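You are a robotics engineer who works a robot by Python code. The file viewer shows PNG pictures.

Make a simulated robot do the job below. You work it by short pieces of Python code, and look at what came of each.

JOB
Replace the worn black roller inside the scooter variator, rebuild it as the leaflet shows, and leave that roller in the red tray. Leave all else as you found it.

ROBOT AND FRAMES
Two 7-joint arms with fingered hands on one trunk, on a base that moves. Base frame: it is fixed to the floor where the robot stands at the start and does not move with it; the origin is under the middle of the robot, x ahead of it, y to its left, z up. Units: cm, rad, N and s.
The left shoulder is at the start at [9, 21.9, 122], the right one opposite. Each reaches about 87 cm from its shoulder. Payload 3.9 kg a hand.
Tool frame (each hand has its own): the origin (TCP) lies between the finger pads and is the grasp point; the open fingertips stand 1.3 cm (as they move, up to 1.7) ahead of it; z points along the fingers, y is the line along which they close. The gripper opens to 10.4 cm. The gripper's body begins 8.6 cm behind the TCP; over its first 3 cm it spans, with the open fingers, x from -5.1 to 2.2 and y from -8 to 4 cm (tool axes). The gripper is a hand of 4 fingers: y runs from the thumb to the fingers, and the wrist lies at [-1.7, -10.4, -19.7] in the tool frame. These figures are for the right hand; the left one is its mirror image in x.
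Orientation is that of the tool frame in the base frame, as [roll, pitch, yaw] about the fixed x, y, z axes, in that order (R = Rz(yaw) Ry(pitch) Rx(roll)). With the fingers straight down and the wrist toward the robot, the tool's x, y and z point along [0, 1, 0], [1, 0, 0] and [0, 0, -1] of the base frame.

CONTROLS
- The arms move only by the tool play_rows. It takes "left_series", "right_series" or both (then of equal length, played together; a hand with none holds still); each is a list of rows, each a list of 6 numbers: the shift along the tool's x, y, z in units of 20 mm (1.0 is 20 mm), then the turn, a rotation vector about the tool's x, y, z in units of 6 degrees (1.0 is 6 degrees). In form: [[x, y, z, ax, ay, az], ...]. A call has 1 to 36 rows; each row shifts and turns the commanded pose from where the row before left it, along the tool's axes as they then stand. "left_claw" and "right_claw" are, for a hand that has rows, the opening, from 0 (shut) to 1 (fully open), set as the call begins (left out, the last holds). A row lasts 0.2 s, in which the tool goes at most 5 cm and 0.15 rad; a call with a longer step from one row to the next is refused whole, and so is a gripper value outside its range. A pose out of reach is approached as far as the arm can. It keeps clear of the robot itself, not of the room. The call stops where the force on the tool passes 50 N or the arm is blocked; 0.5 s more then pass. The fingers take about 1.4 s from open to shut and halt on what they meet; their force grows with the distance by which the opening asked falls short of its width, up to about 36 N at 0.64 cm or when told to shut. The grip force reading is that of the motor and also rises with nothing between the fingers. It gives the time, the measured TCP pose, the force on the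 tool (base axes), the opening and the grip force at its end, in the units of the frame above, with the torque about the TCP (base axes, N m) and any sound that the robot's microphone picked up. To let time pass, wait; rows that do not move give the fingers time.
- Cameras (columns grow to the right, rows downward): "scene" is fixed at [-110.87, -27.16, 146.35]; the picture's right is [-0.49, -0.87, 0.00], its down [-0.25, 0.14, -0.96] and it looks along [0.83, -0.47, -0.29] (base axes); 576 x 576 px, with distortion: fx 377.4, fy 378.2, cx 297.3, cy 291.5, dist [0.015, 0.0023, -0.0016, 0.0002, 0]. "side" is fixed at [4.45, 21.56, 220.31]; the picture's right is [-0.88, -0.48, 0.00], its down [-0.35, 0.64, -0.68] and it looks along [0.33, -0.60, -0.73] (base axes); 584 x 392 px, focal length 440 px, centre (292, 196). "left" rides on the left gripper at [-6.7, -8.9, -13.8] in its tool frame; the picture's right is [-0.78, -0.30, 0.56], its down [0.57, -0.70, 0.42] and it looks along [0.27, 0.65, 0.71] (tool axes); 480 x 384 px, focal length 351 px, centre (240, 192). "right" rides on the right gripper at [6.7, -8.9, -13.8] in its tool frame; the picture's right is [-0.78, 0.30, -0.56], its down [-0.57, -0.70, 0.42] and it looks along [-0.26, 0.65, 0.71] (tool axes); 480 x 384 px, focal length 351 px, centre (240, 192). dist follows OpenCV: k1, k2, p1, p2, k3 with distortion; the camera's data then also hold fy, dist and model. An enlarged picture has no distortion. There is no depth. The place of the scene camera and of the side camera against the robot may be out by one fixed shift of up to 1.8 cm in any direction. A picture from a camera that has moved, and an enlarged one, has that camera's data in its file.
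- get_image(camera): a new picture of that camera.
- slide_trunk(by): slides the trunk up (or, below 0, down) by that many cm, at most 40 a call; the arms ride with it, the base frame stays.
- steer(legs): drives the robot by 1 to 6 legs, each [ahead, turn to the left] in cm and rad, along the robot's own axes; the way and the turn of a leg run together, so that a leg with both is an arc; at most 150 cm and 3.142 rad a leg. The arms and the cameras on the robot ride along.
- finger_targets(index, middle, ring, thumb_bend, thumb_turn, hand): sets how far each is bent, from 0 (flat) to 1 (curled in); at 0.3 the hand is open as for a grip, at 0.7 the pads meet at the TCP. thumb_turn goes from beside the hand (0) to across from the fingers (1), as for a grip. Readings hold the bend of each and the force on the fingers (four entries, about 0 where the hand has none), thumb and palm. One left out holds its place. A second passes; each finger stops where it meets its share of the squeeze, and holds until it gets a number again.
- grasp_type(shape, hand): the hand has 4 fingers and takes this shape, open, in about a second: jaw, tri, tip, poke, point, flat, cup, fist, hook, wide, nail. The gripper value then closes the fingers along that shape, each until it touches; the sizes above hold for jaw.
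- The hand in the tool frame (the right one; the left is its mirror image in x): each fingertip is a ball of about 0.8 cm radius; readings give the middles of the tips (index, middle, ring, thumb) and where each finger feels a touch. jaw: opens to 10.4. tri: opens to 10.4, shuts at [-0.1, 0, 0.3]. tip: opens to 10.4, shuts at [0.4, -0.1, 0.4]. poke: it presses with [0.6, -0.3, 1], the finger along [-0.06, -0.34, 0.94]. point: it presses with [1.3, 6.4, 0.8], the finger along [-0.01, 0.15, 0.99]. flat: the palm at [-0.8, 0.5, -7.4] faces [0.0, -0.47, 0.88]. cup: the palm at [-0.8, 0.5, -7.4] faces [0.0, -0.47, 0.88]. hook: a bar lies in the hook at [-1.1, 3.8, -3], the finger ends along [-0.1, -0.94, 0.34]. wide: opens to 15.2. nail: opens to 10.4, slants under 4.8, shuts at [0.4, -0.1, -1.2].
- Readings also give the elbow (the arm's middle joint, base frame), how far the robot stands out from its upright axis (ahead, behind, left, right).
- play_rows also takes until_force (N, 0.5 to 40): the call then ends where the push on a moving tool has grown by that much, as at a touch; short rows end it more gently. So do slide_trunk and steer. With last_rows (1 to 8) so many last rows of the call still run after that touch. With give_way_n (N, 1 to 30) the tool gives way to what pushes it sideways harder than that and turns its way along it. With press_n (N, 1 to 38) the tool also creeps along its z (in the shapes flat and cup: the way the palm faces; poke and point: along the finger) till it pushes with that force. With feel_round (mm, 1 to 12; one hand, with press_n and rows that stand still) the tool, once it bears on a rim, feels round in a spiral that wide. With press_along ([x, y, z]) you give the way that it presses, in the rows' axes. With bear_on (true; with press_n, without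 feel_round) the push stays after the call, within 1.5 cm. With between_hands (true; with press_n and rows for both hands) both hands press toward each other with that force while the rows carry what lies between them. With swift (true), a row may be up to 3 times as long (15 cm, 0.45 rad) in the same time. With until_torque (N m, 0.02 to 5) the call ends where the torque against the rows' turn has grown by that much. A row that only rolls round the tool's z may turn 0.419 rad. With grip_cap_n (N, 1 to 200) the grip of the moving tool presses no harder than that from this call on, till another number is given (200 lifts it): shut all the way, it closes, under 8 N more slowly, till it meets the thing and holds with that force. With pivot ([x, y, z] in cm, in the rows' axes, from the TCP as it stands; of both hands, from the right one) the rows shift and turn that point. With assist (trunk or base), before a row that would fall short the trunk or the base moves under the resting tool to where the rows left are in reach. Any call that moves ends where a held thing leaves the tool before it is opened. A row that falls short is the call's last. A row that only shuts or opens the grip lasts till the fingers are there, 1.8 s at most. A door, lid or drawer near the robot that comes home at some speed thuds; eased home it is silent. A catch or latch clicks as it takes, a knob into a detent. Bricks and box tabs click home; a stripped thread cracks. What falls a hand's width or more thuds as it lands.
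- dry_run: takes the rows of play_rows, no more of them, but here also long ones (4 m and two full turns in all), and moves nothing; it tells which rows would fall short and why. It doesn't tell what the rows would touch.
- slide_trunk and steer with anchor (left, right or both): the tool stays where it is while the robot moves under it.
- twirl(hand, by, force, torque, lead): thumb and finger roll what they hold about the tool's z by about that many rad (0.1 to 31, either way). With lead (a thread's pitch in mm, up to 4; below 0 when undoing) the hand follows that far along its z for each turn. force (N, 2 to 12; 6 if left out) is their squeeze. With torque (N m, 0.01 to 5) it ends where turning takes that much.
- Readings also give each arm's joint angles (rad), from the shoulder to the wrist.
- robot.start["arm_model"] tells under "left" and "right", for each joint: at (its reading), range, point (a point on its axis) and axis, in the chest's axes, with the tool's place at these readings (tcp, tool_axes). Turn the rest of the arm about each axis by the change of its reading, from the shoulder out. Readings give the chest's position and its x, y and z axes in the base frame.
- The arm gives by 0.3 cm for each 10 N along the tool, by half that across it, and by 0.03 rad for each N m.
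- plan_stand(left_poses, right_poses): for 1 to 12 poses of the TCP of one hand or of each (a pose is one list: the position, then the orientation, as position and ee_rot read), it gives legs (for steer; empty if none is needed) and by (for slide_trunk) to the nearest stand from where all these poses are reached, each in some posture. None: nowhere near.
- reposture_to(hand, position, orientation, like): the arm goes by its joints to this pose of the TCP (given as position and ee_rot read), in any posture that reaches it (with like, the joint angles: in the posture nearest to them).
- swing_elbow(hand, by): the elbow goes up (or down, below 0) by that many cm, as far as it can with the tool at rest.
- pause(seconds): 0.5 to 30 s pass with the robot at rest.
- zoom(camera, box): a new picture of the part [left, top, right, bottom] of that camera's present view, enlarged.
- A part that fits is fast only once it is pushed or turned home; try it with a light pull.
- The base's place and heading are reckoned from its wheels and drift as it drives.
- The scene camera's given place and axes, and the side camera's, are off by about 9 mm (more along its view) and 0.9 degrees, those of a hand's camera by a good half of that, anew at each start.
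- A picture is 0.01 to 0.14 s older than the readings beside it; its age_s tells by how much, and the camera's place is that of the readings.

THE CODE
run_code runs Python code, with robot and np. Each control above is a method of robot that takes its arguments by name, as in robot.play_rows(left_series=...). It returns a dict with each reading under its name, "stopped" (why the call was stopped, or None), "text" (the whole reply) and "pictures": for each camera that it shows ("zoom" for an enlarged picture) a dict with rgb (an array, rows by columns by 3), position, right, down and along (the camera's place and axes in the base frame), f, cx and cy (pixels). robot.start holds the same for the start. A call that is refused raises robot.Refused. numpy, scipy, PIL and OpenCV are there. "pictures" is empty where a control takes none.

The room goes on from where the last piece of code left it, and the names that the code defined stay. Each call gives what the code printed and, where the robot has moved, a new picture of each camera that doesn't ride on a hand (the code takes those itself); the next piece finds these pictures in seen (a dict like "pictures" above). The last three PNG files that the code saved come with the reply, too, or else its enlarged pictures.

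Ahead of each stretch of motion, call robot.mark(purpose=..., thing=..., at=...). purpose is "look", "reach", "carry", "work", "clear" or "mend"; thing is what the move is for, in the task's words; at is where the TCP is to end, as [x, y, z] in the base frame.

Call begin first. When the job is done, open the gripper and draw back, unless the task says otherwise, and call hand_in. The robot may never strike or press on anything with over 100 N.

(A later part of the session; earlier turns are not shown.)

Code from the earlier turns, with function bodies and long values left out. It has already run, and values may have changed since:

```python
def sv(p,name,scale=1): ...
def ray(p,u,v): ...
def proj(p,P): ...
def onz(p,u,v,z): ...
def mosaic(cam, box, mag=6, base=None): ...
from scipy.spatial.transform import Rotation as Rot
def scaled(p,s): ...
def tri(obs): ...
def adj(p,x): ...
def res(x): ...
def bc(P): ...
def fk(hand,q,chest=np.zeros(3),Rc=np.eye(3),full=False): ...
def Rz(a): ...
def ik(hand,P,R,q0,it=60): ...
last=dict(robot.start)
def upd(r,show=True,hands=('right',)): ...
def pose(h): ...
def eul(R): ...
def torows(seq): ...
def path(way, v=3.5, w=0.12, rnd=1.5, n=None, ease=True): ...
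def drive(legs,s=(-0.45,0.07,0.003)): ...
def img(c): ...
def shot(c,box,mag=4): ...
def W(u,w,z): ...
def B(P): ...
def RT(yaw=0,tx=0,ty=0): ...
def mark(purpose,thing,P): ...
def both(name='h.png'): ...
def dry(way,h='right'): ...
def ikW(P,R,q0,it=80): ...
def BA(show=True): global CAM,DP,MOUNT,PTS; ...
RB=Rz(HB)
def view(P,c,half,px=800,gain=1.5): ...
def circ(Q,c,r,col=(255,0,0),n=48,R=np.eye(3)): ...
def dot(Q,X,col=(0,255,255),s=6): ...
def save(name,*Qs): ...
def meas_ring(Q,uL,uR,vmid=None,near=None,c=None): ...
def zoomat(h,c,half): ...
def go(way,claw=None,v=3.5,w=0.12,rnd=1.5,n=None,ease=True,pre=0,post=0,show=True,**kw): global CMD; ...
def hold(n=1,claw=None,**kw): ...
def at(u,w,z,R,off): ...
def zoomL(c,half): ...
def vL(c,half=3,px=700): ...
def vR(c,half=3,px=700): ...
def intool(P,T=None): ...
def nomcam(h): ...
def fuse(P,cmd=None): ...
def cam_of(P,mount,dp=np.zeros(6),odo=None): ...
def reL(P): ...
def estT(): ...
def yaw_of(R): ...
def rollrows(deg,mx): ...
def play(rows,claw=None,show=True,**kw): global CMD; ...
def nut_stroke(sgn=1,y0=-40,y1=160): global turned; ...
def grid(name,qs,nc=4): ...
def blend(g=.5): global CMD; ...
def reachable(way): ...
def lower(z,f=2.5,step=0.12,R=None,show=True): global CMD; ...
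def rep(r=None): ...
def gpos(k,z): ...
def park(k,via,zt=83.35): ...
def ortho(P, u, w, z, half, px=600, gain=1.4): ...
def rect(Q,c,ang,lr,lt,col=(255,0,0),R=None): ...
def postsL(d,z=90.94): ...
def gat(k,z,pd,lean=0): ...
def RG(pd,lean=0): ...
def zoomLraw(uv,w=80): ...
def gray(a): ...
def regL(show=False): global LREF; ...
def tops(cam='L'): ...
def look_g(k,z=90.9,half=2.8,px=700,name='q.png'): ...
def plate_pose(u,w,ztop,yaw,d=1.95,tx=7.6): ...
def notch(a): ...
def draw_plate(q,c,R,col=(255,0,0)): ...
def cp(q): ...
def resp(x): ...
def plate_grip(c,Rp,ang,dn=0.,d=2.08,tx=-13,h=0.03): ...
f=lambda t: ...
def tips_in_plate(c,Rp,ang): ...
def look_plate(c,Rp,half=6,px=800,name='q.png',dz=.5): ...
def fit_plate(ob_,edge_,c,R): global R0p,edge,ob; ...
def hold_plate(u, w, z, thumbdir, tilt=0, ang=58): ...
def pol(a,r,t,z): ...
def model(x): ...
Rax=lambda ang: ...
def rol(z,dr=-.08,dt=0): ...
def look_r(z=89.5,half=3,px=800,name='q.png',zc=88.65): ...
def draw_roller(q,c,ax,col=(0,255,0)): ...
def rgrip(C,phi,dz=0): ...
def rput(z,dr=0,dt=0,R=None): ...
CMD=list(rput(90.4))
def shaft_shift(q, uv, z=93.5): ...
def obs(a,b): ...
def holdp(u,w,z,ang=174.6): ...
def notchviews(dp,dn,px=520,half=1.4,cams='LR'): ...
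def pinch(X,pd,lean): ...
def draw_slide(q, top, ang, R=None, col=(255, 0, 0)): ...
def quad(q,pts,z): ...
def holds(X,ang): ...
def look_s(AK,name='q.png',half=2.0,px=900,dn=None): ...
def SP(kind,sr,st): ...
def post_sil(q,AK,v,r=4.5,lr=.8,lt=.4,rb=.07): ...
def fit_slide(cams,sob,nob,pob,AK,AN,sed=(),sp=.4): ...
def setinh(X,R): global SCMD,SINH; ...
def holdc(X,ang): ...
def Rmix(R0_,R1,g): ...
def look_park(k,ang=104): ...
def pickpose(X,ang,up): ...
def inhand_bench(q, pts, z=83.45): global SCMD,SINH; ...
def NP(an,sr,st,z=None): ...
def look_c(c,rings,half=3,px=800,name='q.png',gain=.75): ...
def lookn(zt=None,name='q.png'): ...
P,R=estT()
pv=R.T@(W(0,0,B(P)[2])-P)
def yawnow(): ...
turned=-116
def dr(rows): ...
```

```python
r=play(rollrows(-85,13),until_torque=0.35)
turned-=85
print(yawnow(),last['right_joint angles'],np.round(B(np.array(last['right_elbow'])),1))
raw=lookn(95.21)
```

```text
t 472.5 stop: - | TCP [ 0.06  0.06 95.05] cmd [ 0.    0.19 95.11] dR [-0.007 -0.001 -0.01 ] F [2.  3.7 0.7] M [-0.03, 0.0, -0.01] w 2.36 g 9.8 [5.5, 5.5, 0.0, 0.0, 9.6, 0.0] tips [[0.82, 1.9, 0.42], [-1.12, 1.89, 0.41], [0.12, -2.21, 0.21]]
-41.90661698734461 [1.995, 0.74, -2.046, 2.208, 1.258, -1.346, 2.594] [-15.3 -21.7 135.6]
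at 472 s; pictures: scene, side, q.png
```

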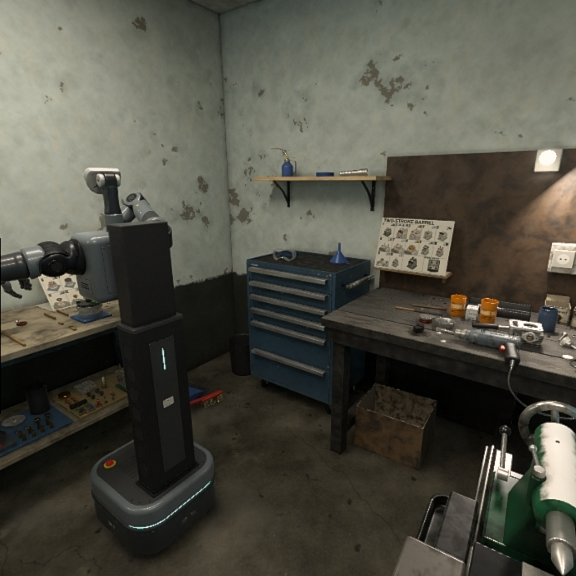

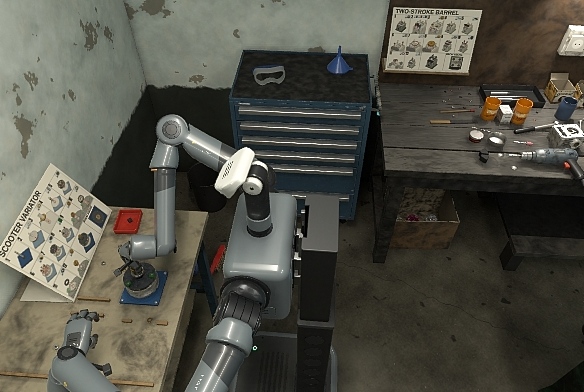

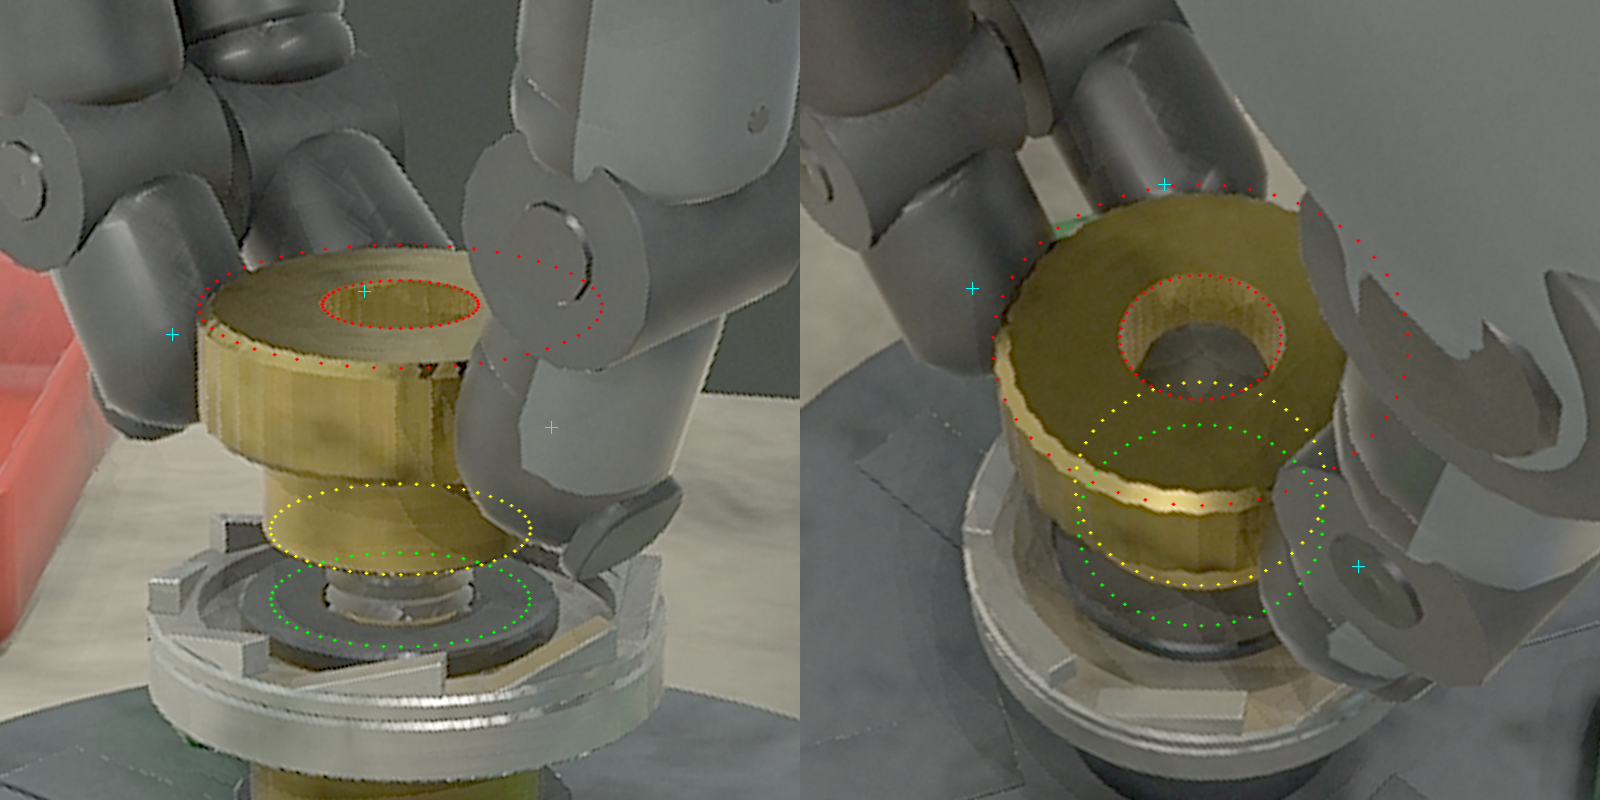

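```python
def tstroke(z,y1=180,y0=-50,cap=10,tq=0.35,xy=(0,0.04),mx=13):
    global turned,CMD
    P,R=CMD;y=RB.T@R[:,1];yc=np.degrees(np.arctan2(y[1],y[0]))
    if yc<-120: yc+=360
    R1=RT(yc+6);P1=W(xy[0],xy[1],z)
    row=[float(a) for a in np.r_[R.T@(P1-P)/2,np.degrees(Rot.from_matrix(R.T@R1).as_rotvec())/6]]
    back=[[0.]*6,row]+rollrows(y1-yc-6,20);fw=rollrows(y0-y1,mx)
    t=robot.dry_run(right_series=(back+rollrows(y0-y1,20))[:36])['text']
    assert t.startswith('every row'),t
    r=play(back,claw=0.42,show=False)
    if r['stopped'] or 'out of reach' in r['text']: rep(r);return None
    q=vL(W(0,0,94.2),2.8,500)
    print('open at yaw %.0f'%yawnow(),np.round(B(estT()[0]),2))
    r=play([[0.]*6]+fw,claw=0,grip_cap_n=cap,until_torque=tq)
    ye=yawnow();turned+=ye-y1;print('yaw %.0f turned %.0f'%(ye,turned),last['right_joint angles'])
    return q
q=tstroke(95.14)
raw=lookn(95.21-230/1800)
```

```text
open at yaw 180 [-0.02 -0.22 95.04]
t 483.3 stop: - | TCP [ 0.02  0.03 94.89] cmd [-0.    0.04 95.14] dR [-0.009  0.003 -0.002] F [ 4.3  8.2 -0.2] M [0.03, 0.02, -0.05] w 2.4 g 10.2 [6.4, 2.9, 0.0, 0.1, 9.7, 0.1] tips [[0.85, 1.92, 0.41], [-1.04, 1.82, 0.41], [0.01, -2.28, 0.29]]
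yaw -50 turned -431 [1.958, 0.71, -1.988, 2.157, 1.354, -1.436, 2.667]
at 483 s; pictures: scene, side, q.png
```

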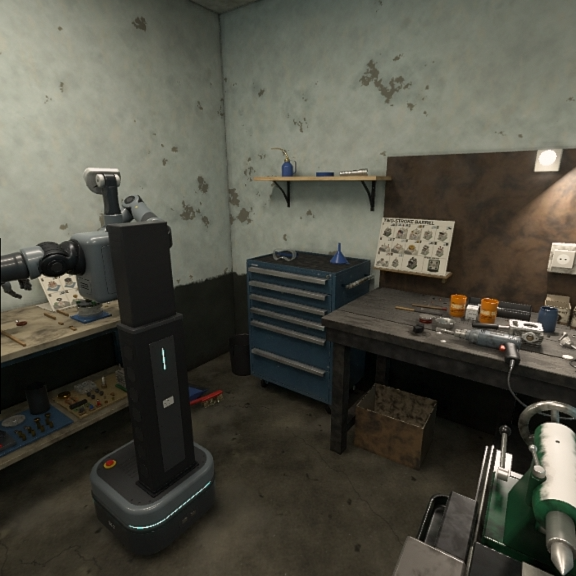

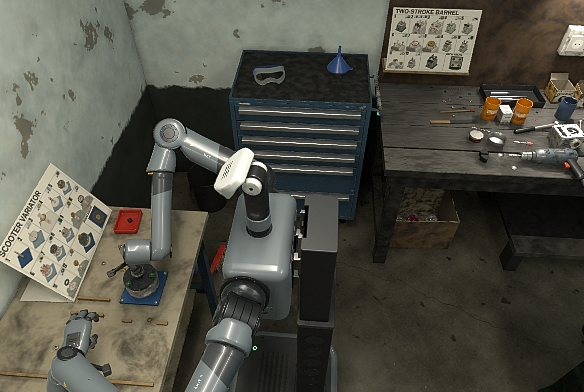

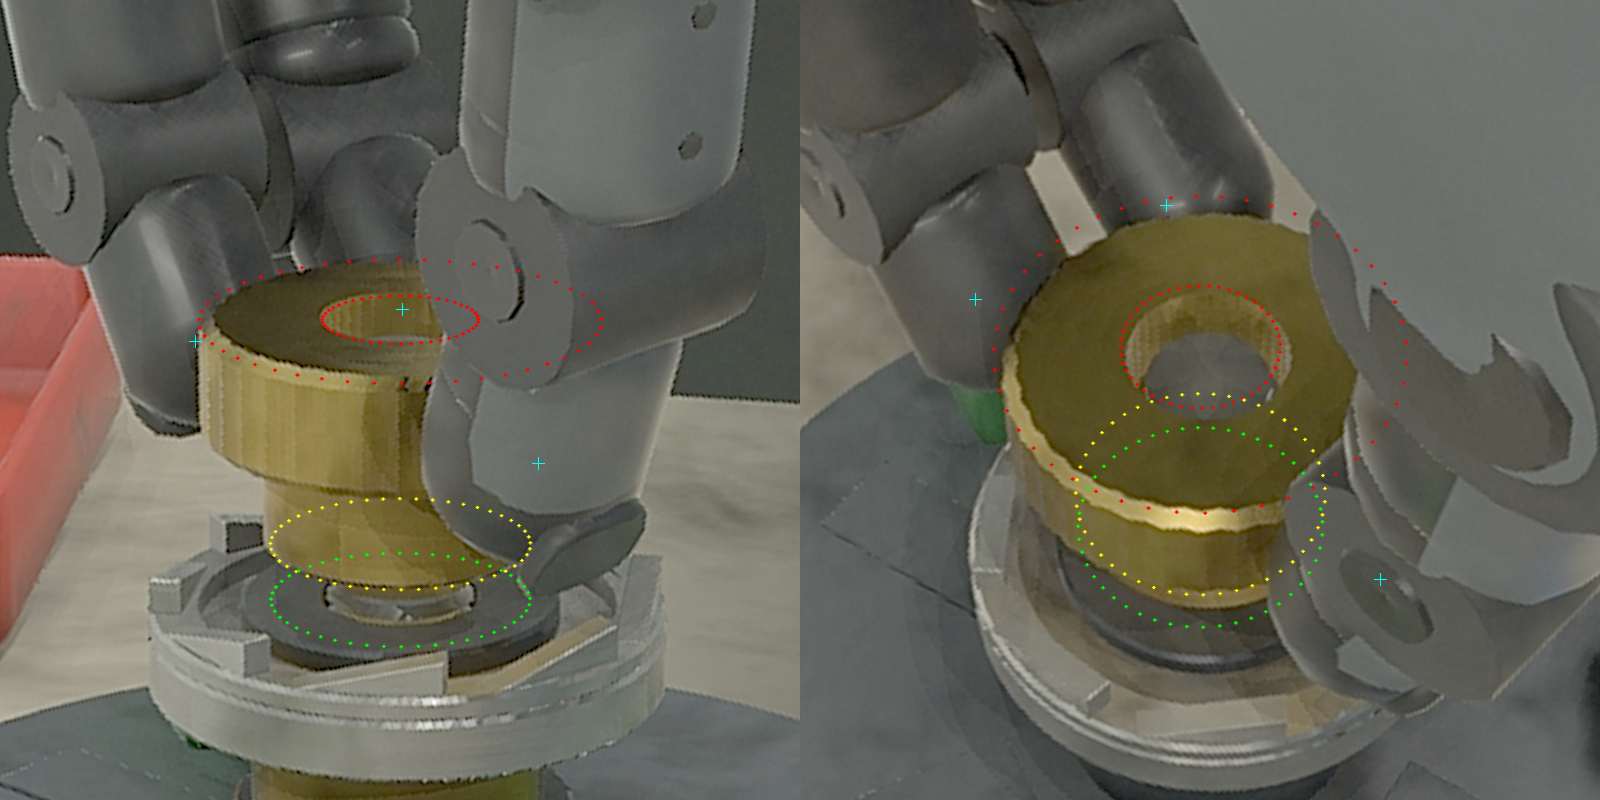

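```python
CMD=[W(-0.03,-0.17,95.0),CMD[1]]
q=tstroke(95.02)
raw=lookn(94.98);save('q2.png',q)
```

```text
open at yaw 180 [ 0.    0.12 94.97]
t 494.2 stop: - | TCP [ 0.06  0.11 94.98] cmd [-0.    0.04 95.02] dR [-0.008 -0.001 -0.007] F [ 1.2  0.1 -0.2] M [0.0, 0.02, 0.06] w 2.27 g 7.4 [5.9, 2.4, 0.0, 0.1, 6.7, 0.0] tips [[0.76, 1.88, 0.41], [-1.09, 1.86, 0.4], [-0.04, -2.27, 0.3]]
yaw -50 turned -662 [1.932, 0.716, -1.963, 2.154, 1.342, -1.463, 2.669]
at 494 s; pictures: scene, side, q.png, q2.png
```

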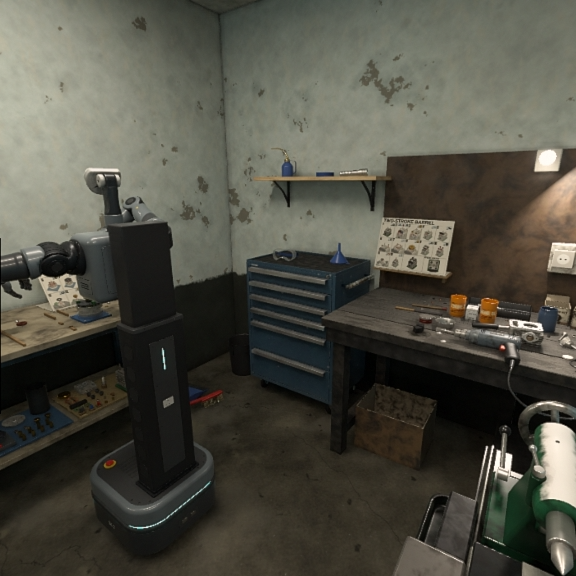

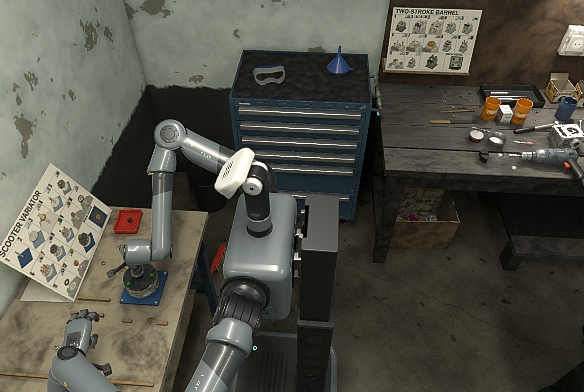

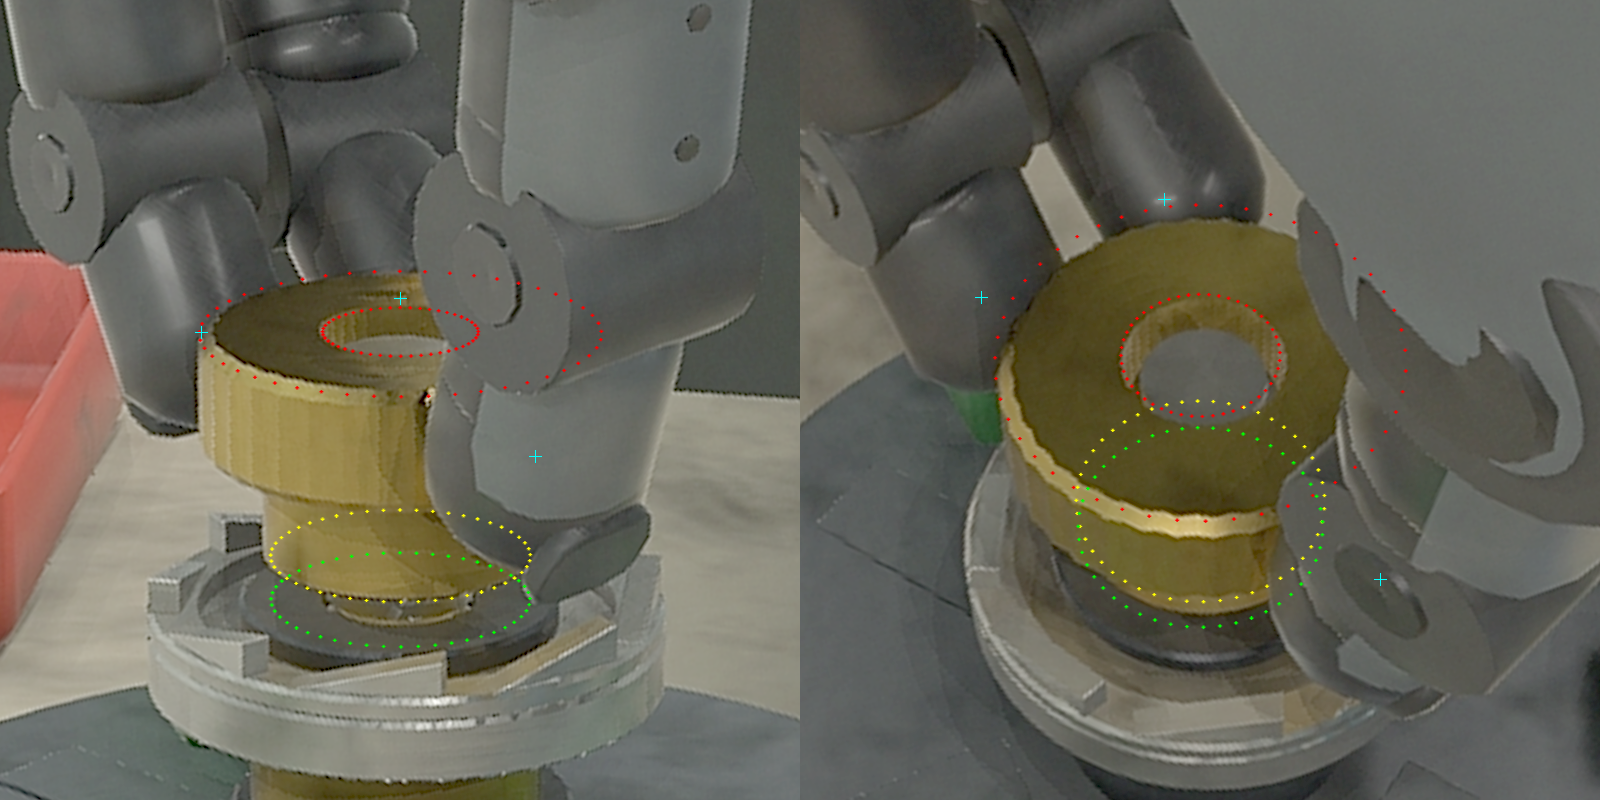

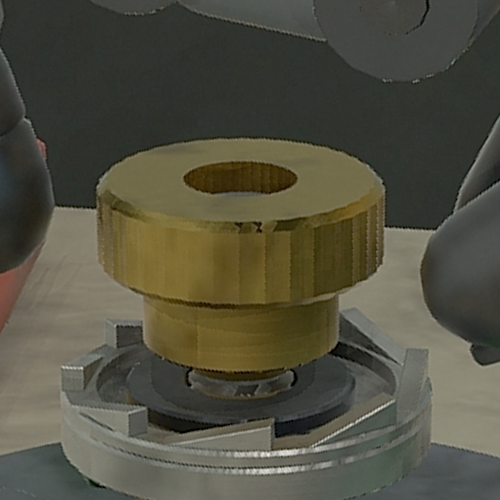

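```python
q1=tstroke(94.90,cap=14)
if not last['stopped']:
    q2=tstroke(94.78,cap=14)
raw=lookn(94.74);save('q2.png',q1,q2)
```

```text
open at yaw 180 [ 0.02 -0.06 94.86]
t 504.4 stop: - | TCP [ 0.09  0.01 94.89] cmd [-0.    0.04 94.9 ] dR [-0.012 -0.004 -0.004] F [0.4 1.9 0.1] M [-0.02, 0.02, 0.06] w 2.32 g 10.2 [6.6, 3.5, 0.1, 0.0, 9.3, 0.0] tips [[0.82, 1.9, 0.45], [-1.07, 1.92, 0.4], [-0.14, -2.15, 0.33]]
yaw -50 turned -892 [1.902, 0.717, -1.948, 2.15, 1.319, -1.484, 2.667]
open at yaw 180 [ 0.11  0.04 94.71]
t 514.7 stop: - | TCP [ 0.03 -0.   94.62] cmd [-0.    0.04 94.78] dR [-0.006 -0.007 -0.003] F [1.3 1.  0.2] M [0.02, 0.0, 0.04] w 2.19 g 11.3 [8.3, 5.5, 0.0, 0.0, 12.2, 0.0] tips [[0.82, 1.98, 0.44], [-1.11, 1.82, 0.43], [0.01, -2.2, 0.34]]
yaw -50 turned -1122 [1.923, 0.712, -1.967, 2.154, 1.326, -1.461, 2.676]
at 515 s; pictures: scene, side, q.png, q2.png
```

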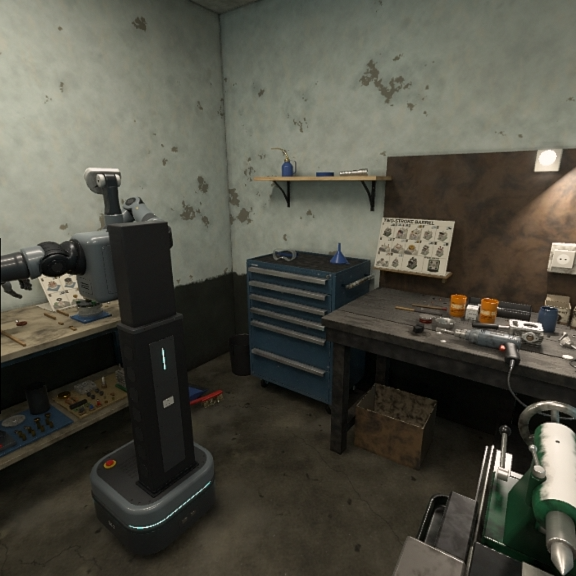

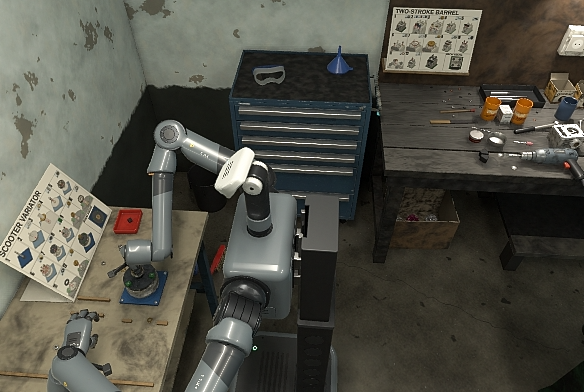

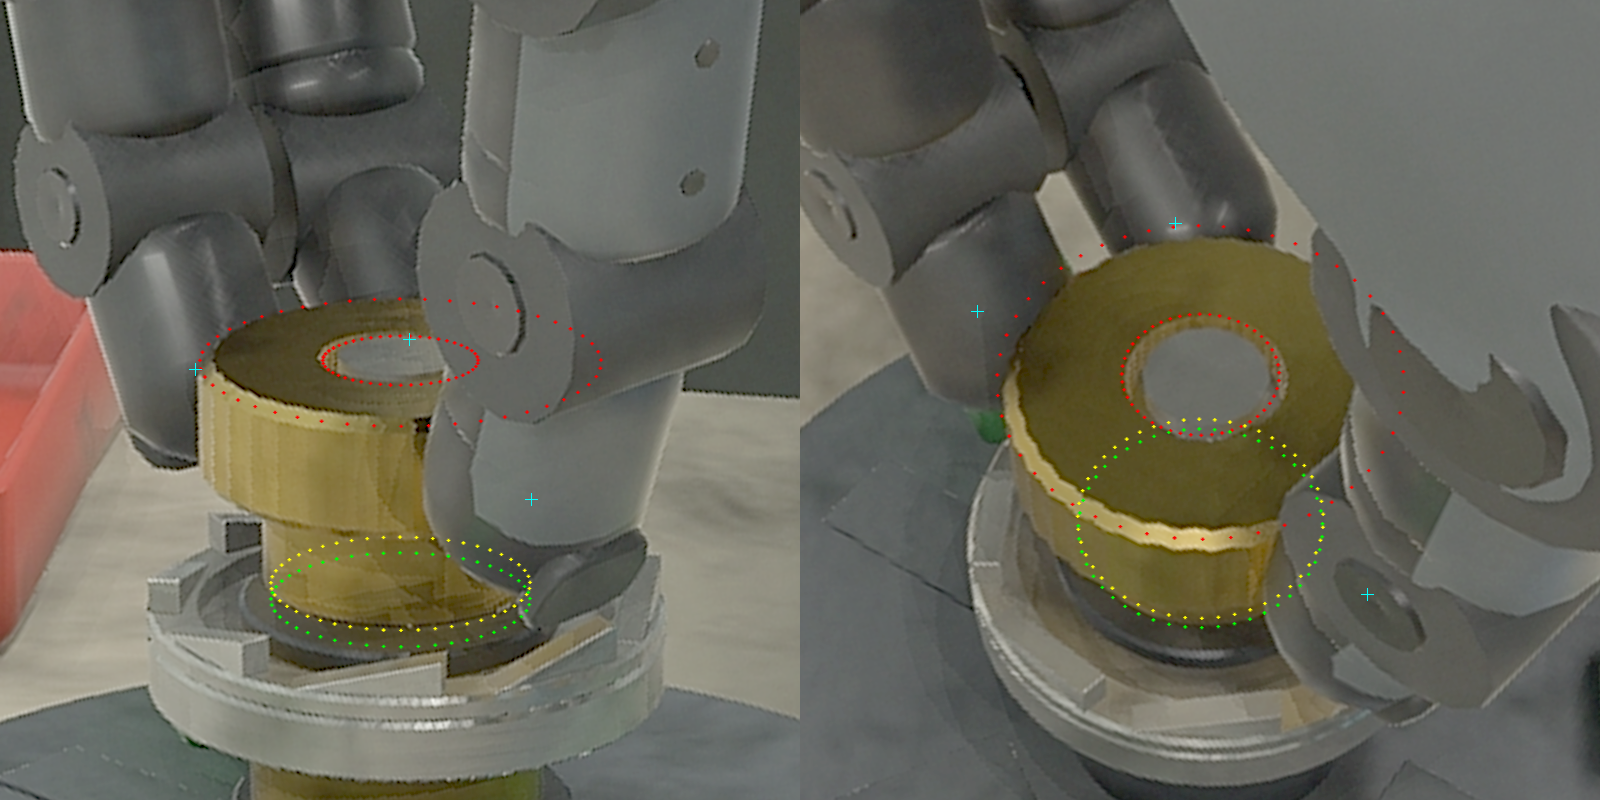

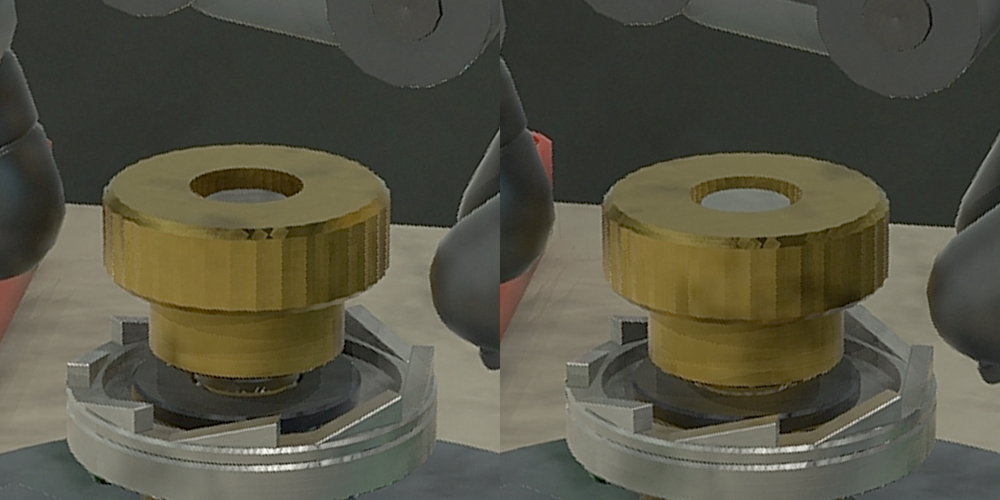

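```python
q1=tstroke(94.77,cap=24,tq=0.3,mx=10)
raw=lookn(94.63);save('q2.png',q1)
```

```text
open at yaw -180 [-0.01 -0.07 94.79]
t 525.6 stop: - | TCP [ 0.13  0.02 94.72] cmd [-0.    0.04 94.77] dR [-0.005  0.001 -0.008] F [2.1 1.3 0.3] M [-0.05, -0.05, 0.02] w 2.24 g 23.5 [10.6, 10.1, 0.1, 0.0, 17.0, 0.1] tips [[0.77, 1.91, 0.41], [-1.11, 1.69, 0.29], [-0.06, -2.2, 0.28]]
yaw -50 turned -1352 [1.986, 0.688, -2.019, 2.149, 1.372, -1.401, 2.683]
at 526 s; pictures: scene, side, q.png, q2.png
```

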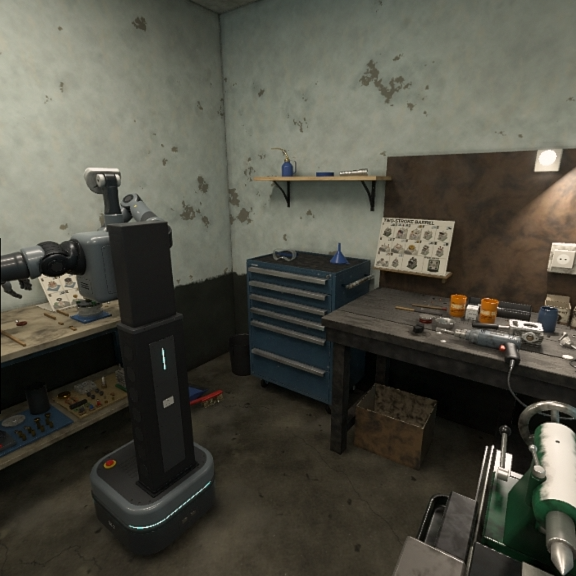

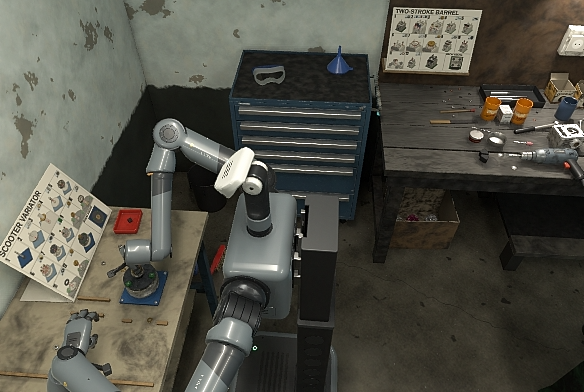

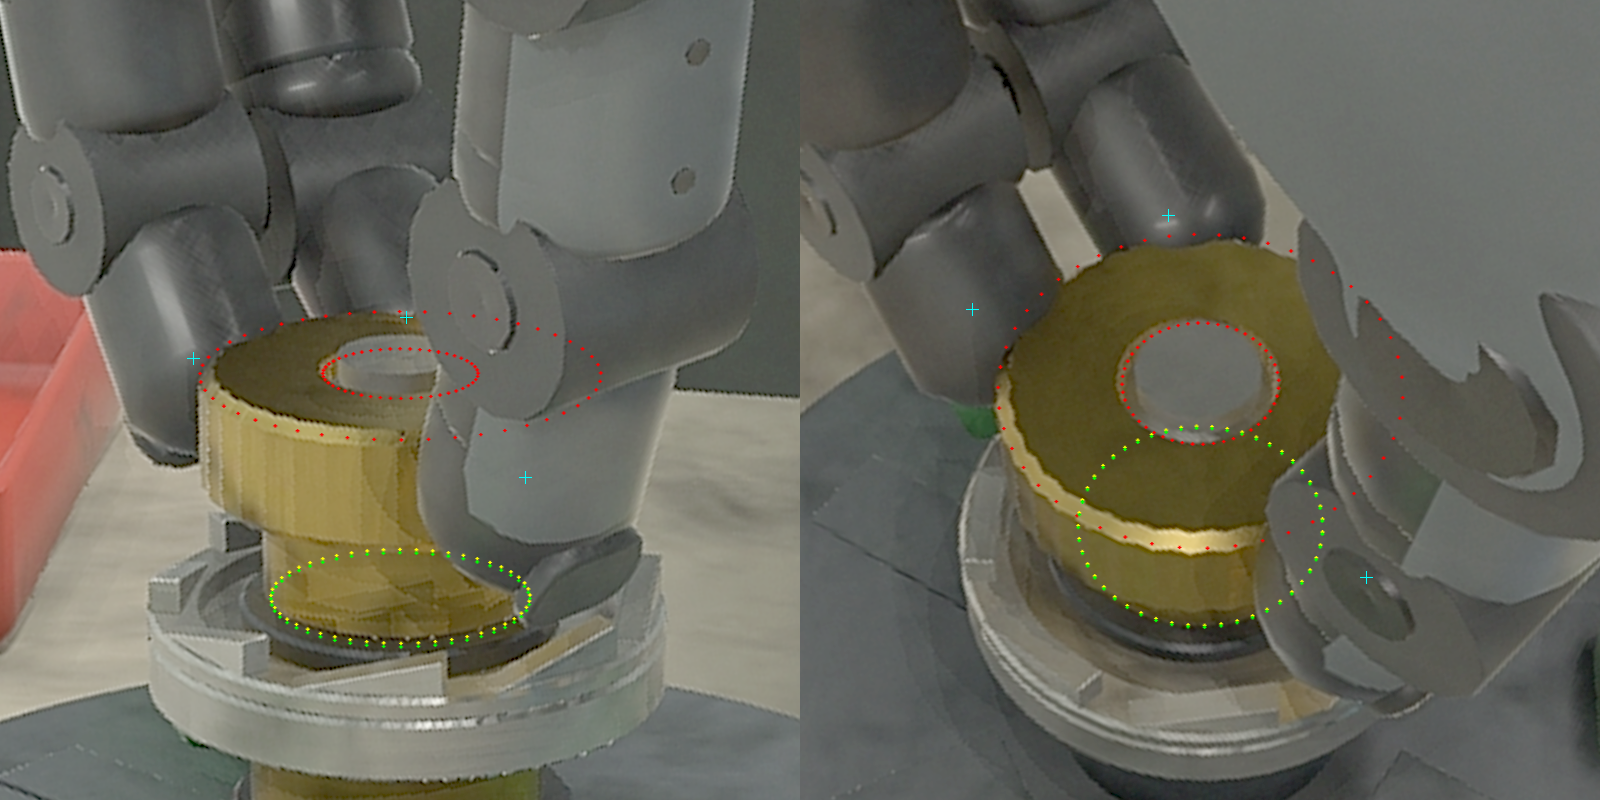

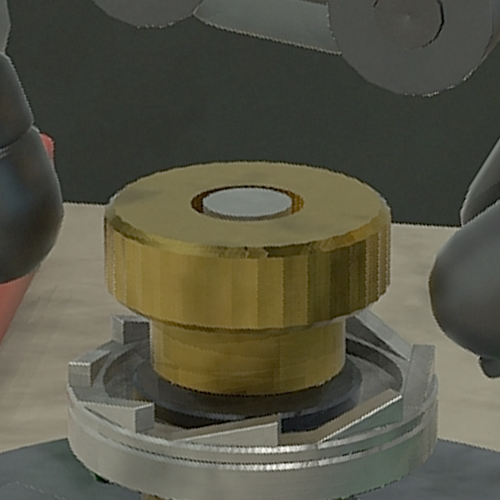

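```python
q1=tstroke(94.67,y1=120,y0=-50,cap=26,tq=0.25,mx=6)
print(last['text'])
raw=lookn(94.61);save('q2.png',q1)
```

```text
open at yaw 120 [ 0.    0.06 94.69]
t 538.0 stop: stopped in row 31 (right hand): the torque grew by the amount asked; the co | TCP [-0.02  0.11 94.67] cmd [-0.02  0.11 94.67] dR [0. 0. 0.] F [ 0.5 -0.5  0.1] M [0.03, 0.01, 0.24] w 2.02 g 26.2 [16.0, 10.4, 0.0, 0.0, 25.0, 0.0] tips [[0.82, 1.87, 0.38], [-1.11, 1.81, 0.4], [-0.12, -2.1, 0.3]]
yaw -47 turned -1519 [1.92, 0.728, -1.972, 2.169, 1.29, -1.443, 2.627]
time: 538.0
left_position: [82.02, -2.02, 100.42]
left_ee_rot: [2.574, -0.002, 0.739]
left_contact_force: [0.4, 0.4, 0.7]
left_moment: [0.0, 0.0, 0.02]
left_grip_width: 3.14
left_grasp_force: 0.0
left_shape: jaw
left_bend: [0.58, 0.58, 0.58, 0.58, 1.0]
left_finger forces: [0.0, 0.0, 0.1, 0.0, 0.1, 0.0]
left_fingertips: [[-0.93, 2.27, 0.41], [1.07, 2.37, 0.41], [3.22, 2.37, 0.01], [-0.02, -2.49, 0.4]]
left_joint angles: [0.41, 1.44, -0.443, 1.937, 2.534, -0.794, -1.218]
left_elbow: [35.95, 10.94, 117.6]
right_position: [90.26, -25.27, 94.69]
right_ee_rot: [3.137, 0.007, 1.207]
right_contact_force: [0.7, -0.2, 0.1]
right_moment: [0.03, 0.01, 0.24]
right_grip_width: 2.02
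right_grasp_force: 26.2
right_shape: tri
right_bend: [0.62, 0.63, 1.0, 0.6, 1.0]
right_finger forces: [16.0, 10.4, 0.0, 0.0, 25.0, 0.0]
right_fingertips: [[0.82, 1.87, 0.38], [-1.11, 1.81, 0.4], [-3.07, -0.39, -6.41], [-0.12, -2.1, 0.3]]
right_touch: [[0.69, 1.39, 0.44], [-0.87, 1.32, 0.37], -, [0.01, -1.57, 0.24]]
right_joint angles: [1.92, 0.728, -1.972, 2.169, 1.29, -1.443, 2.627]
right_elbow: [86.92, -51.32, 133.44]
right joints allow a turn about the tool's z of: [1.047, -1.92]
trunk travel left (down, up): [-65.5, 28.5]
robot x, y, heading: [43.44, -41.1, 0.442]
stands out: [57.1, 24.0, 57.0, 35.3]
chest position: [43.02, -41.0, 120.26]
chest axes: [[0.9049, 0.4256, -0.0003], [-0.4256, 0.9049, -0.0001], [0.0002, 0.0002, 1.0]]
stopped in row 31 (right hand): the torque grew by the amount asked; the commanded pose is now the measured one
at 538 s; pictures: scene, side, q.png, q2.png
```

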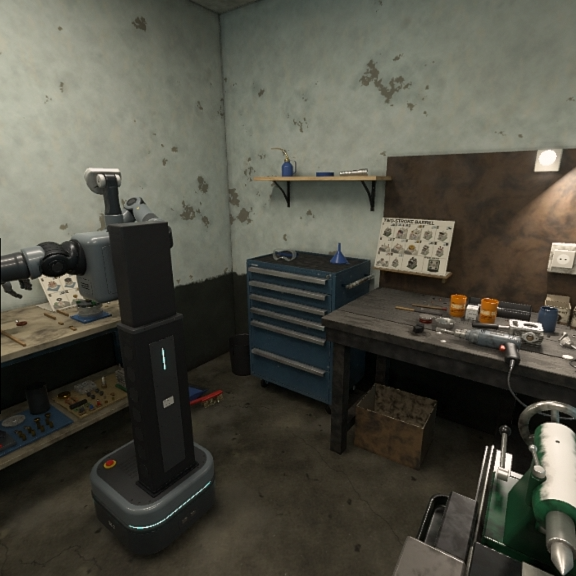

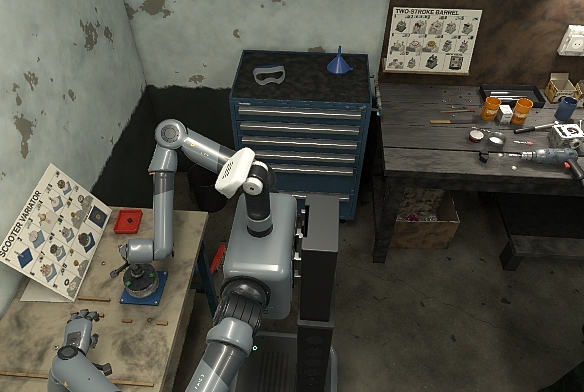

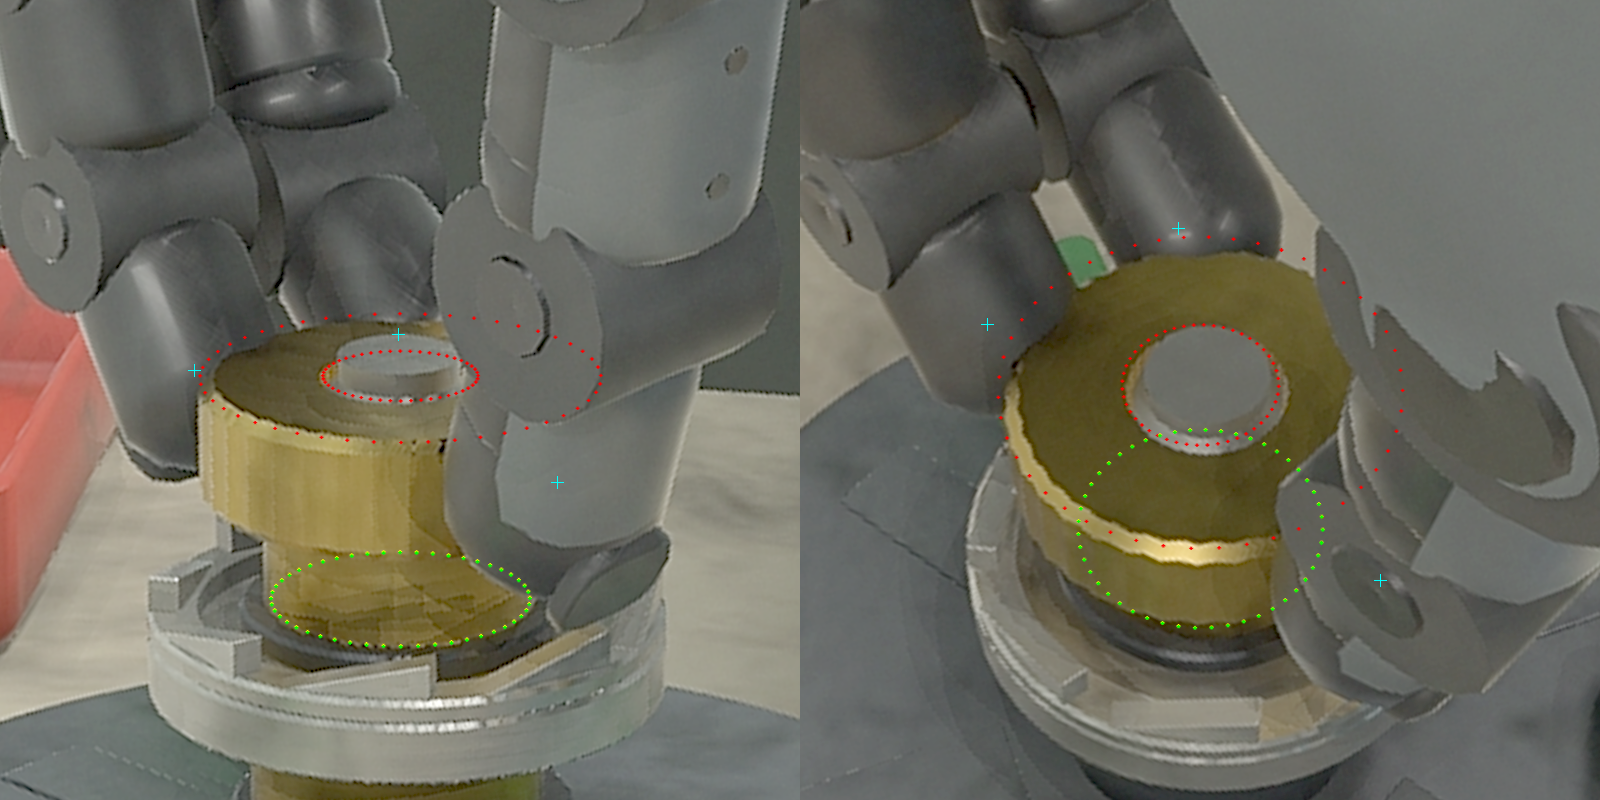

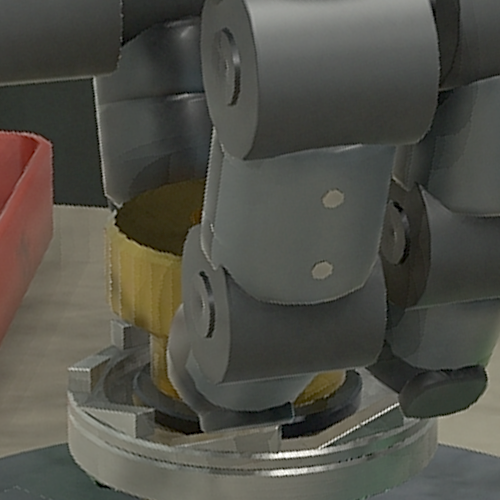

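```python
import os,time,glob
fs=sorted(glob.glob('*.png')+glob.glob('/tmp/*.png'),key=os.path.getmtime)
print(os.getcwd(),[(f,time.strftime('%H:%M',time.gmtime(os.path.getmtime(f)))) for f in fs][:80])
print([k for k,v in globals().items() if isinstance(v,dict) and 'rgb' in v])
z=robot.zoom(camera='side',box=[0,160,115,305])
```

```text
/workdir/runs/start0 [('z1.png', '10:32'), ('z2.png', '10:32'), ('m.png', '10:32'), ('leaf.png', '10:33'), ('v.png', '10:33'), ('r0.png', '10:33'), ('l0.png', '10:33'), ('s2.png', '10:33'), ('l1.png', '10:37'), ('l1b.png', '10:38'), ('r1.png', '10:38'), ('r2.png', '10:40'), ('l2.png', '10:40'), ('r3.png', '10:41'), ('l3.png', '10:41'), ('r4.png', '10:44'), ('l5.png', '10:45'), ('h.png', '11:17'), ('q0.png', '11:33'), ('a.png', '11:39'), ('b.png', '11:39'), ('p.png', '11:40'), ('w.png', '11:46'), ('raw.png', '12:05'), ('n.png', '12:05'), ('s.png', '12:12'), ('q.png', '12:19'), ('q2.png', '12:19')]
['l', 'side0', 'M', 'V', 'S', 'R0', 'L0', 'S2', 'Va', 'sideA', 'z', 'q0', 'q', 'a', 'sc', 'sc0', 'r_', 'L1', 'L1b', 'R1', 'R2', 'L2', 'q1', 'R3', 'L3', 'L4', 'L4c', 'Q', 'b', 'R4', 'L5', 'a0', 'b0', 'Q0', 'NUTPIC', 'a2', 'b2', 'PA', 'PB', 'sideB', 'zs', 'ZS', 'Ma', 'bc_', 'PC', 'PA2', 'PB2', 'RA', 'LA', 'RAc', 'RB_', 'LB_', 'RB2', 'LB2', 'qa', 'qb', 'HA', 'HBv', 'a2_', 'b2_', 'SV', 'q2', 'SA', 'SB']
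at 538 s; pictures: 2141_zoom.png
```

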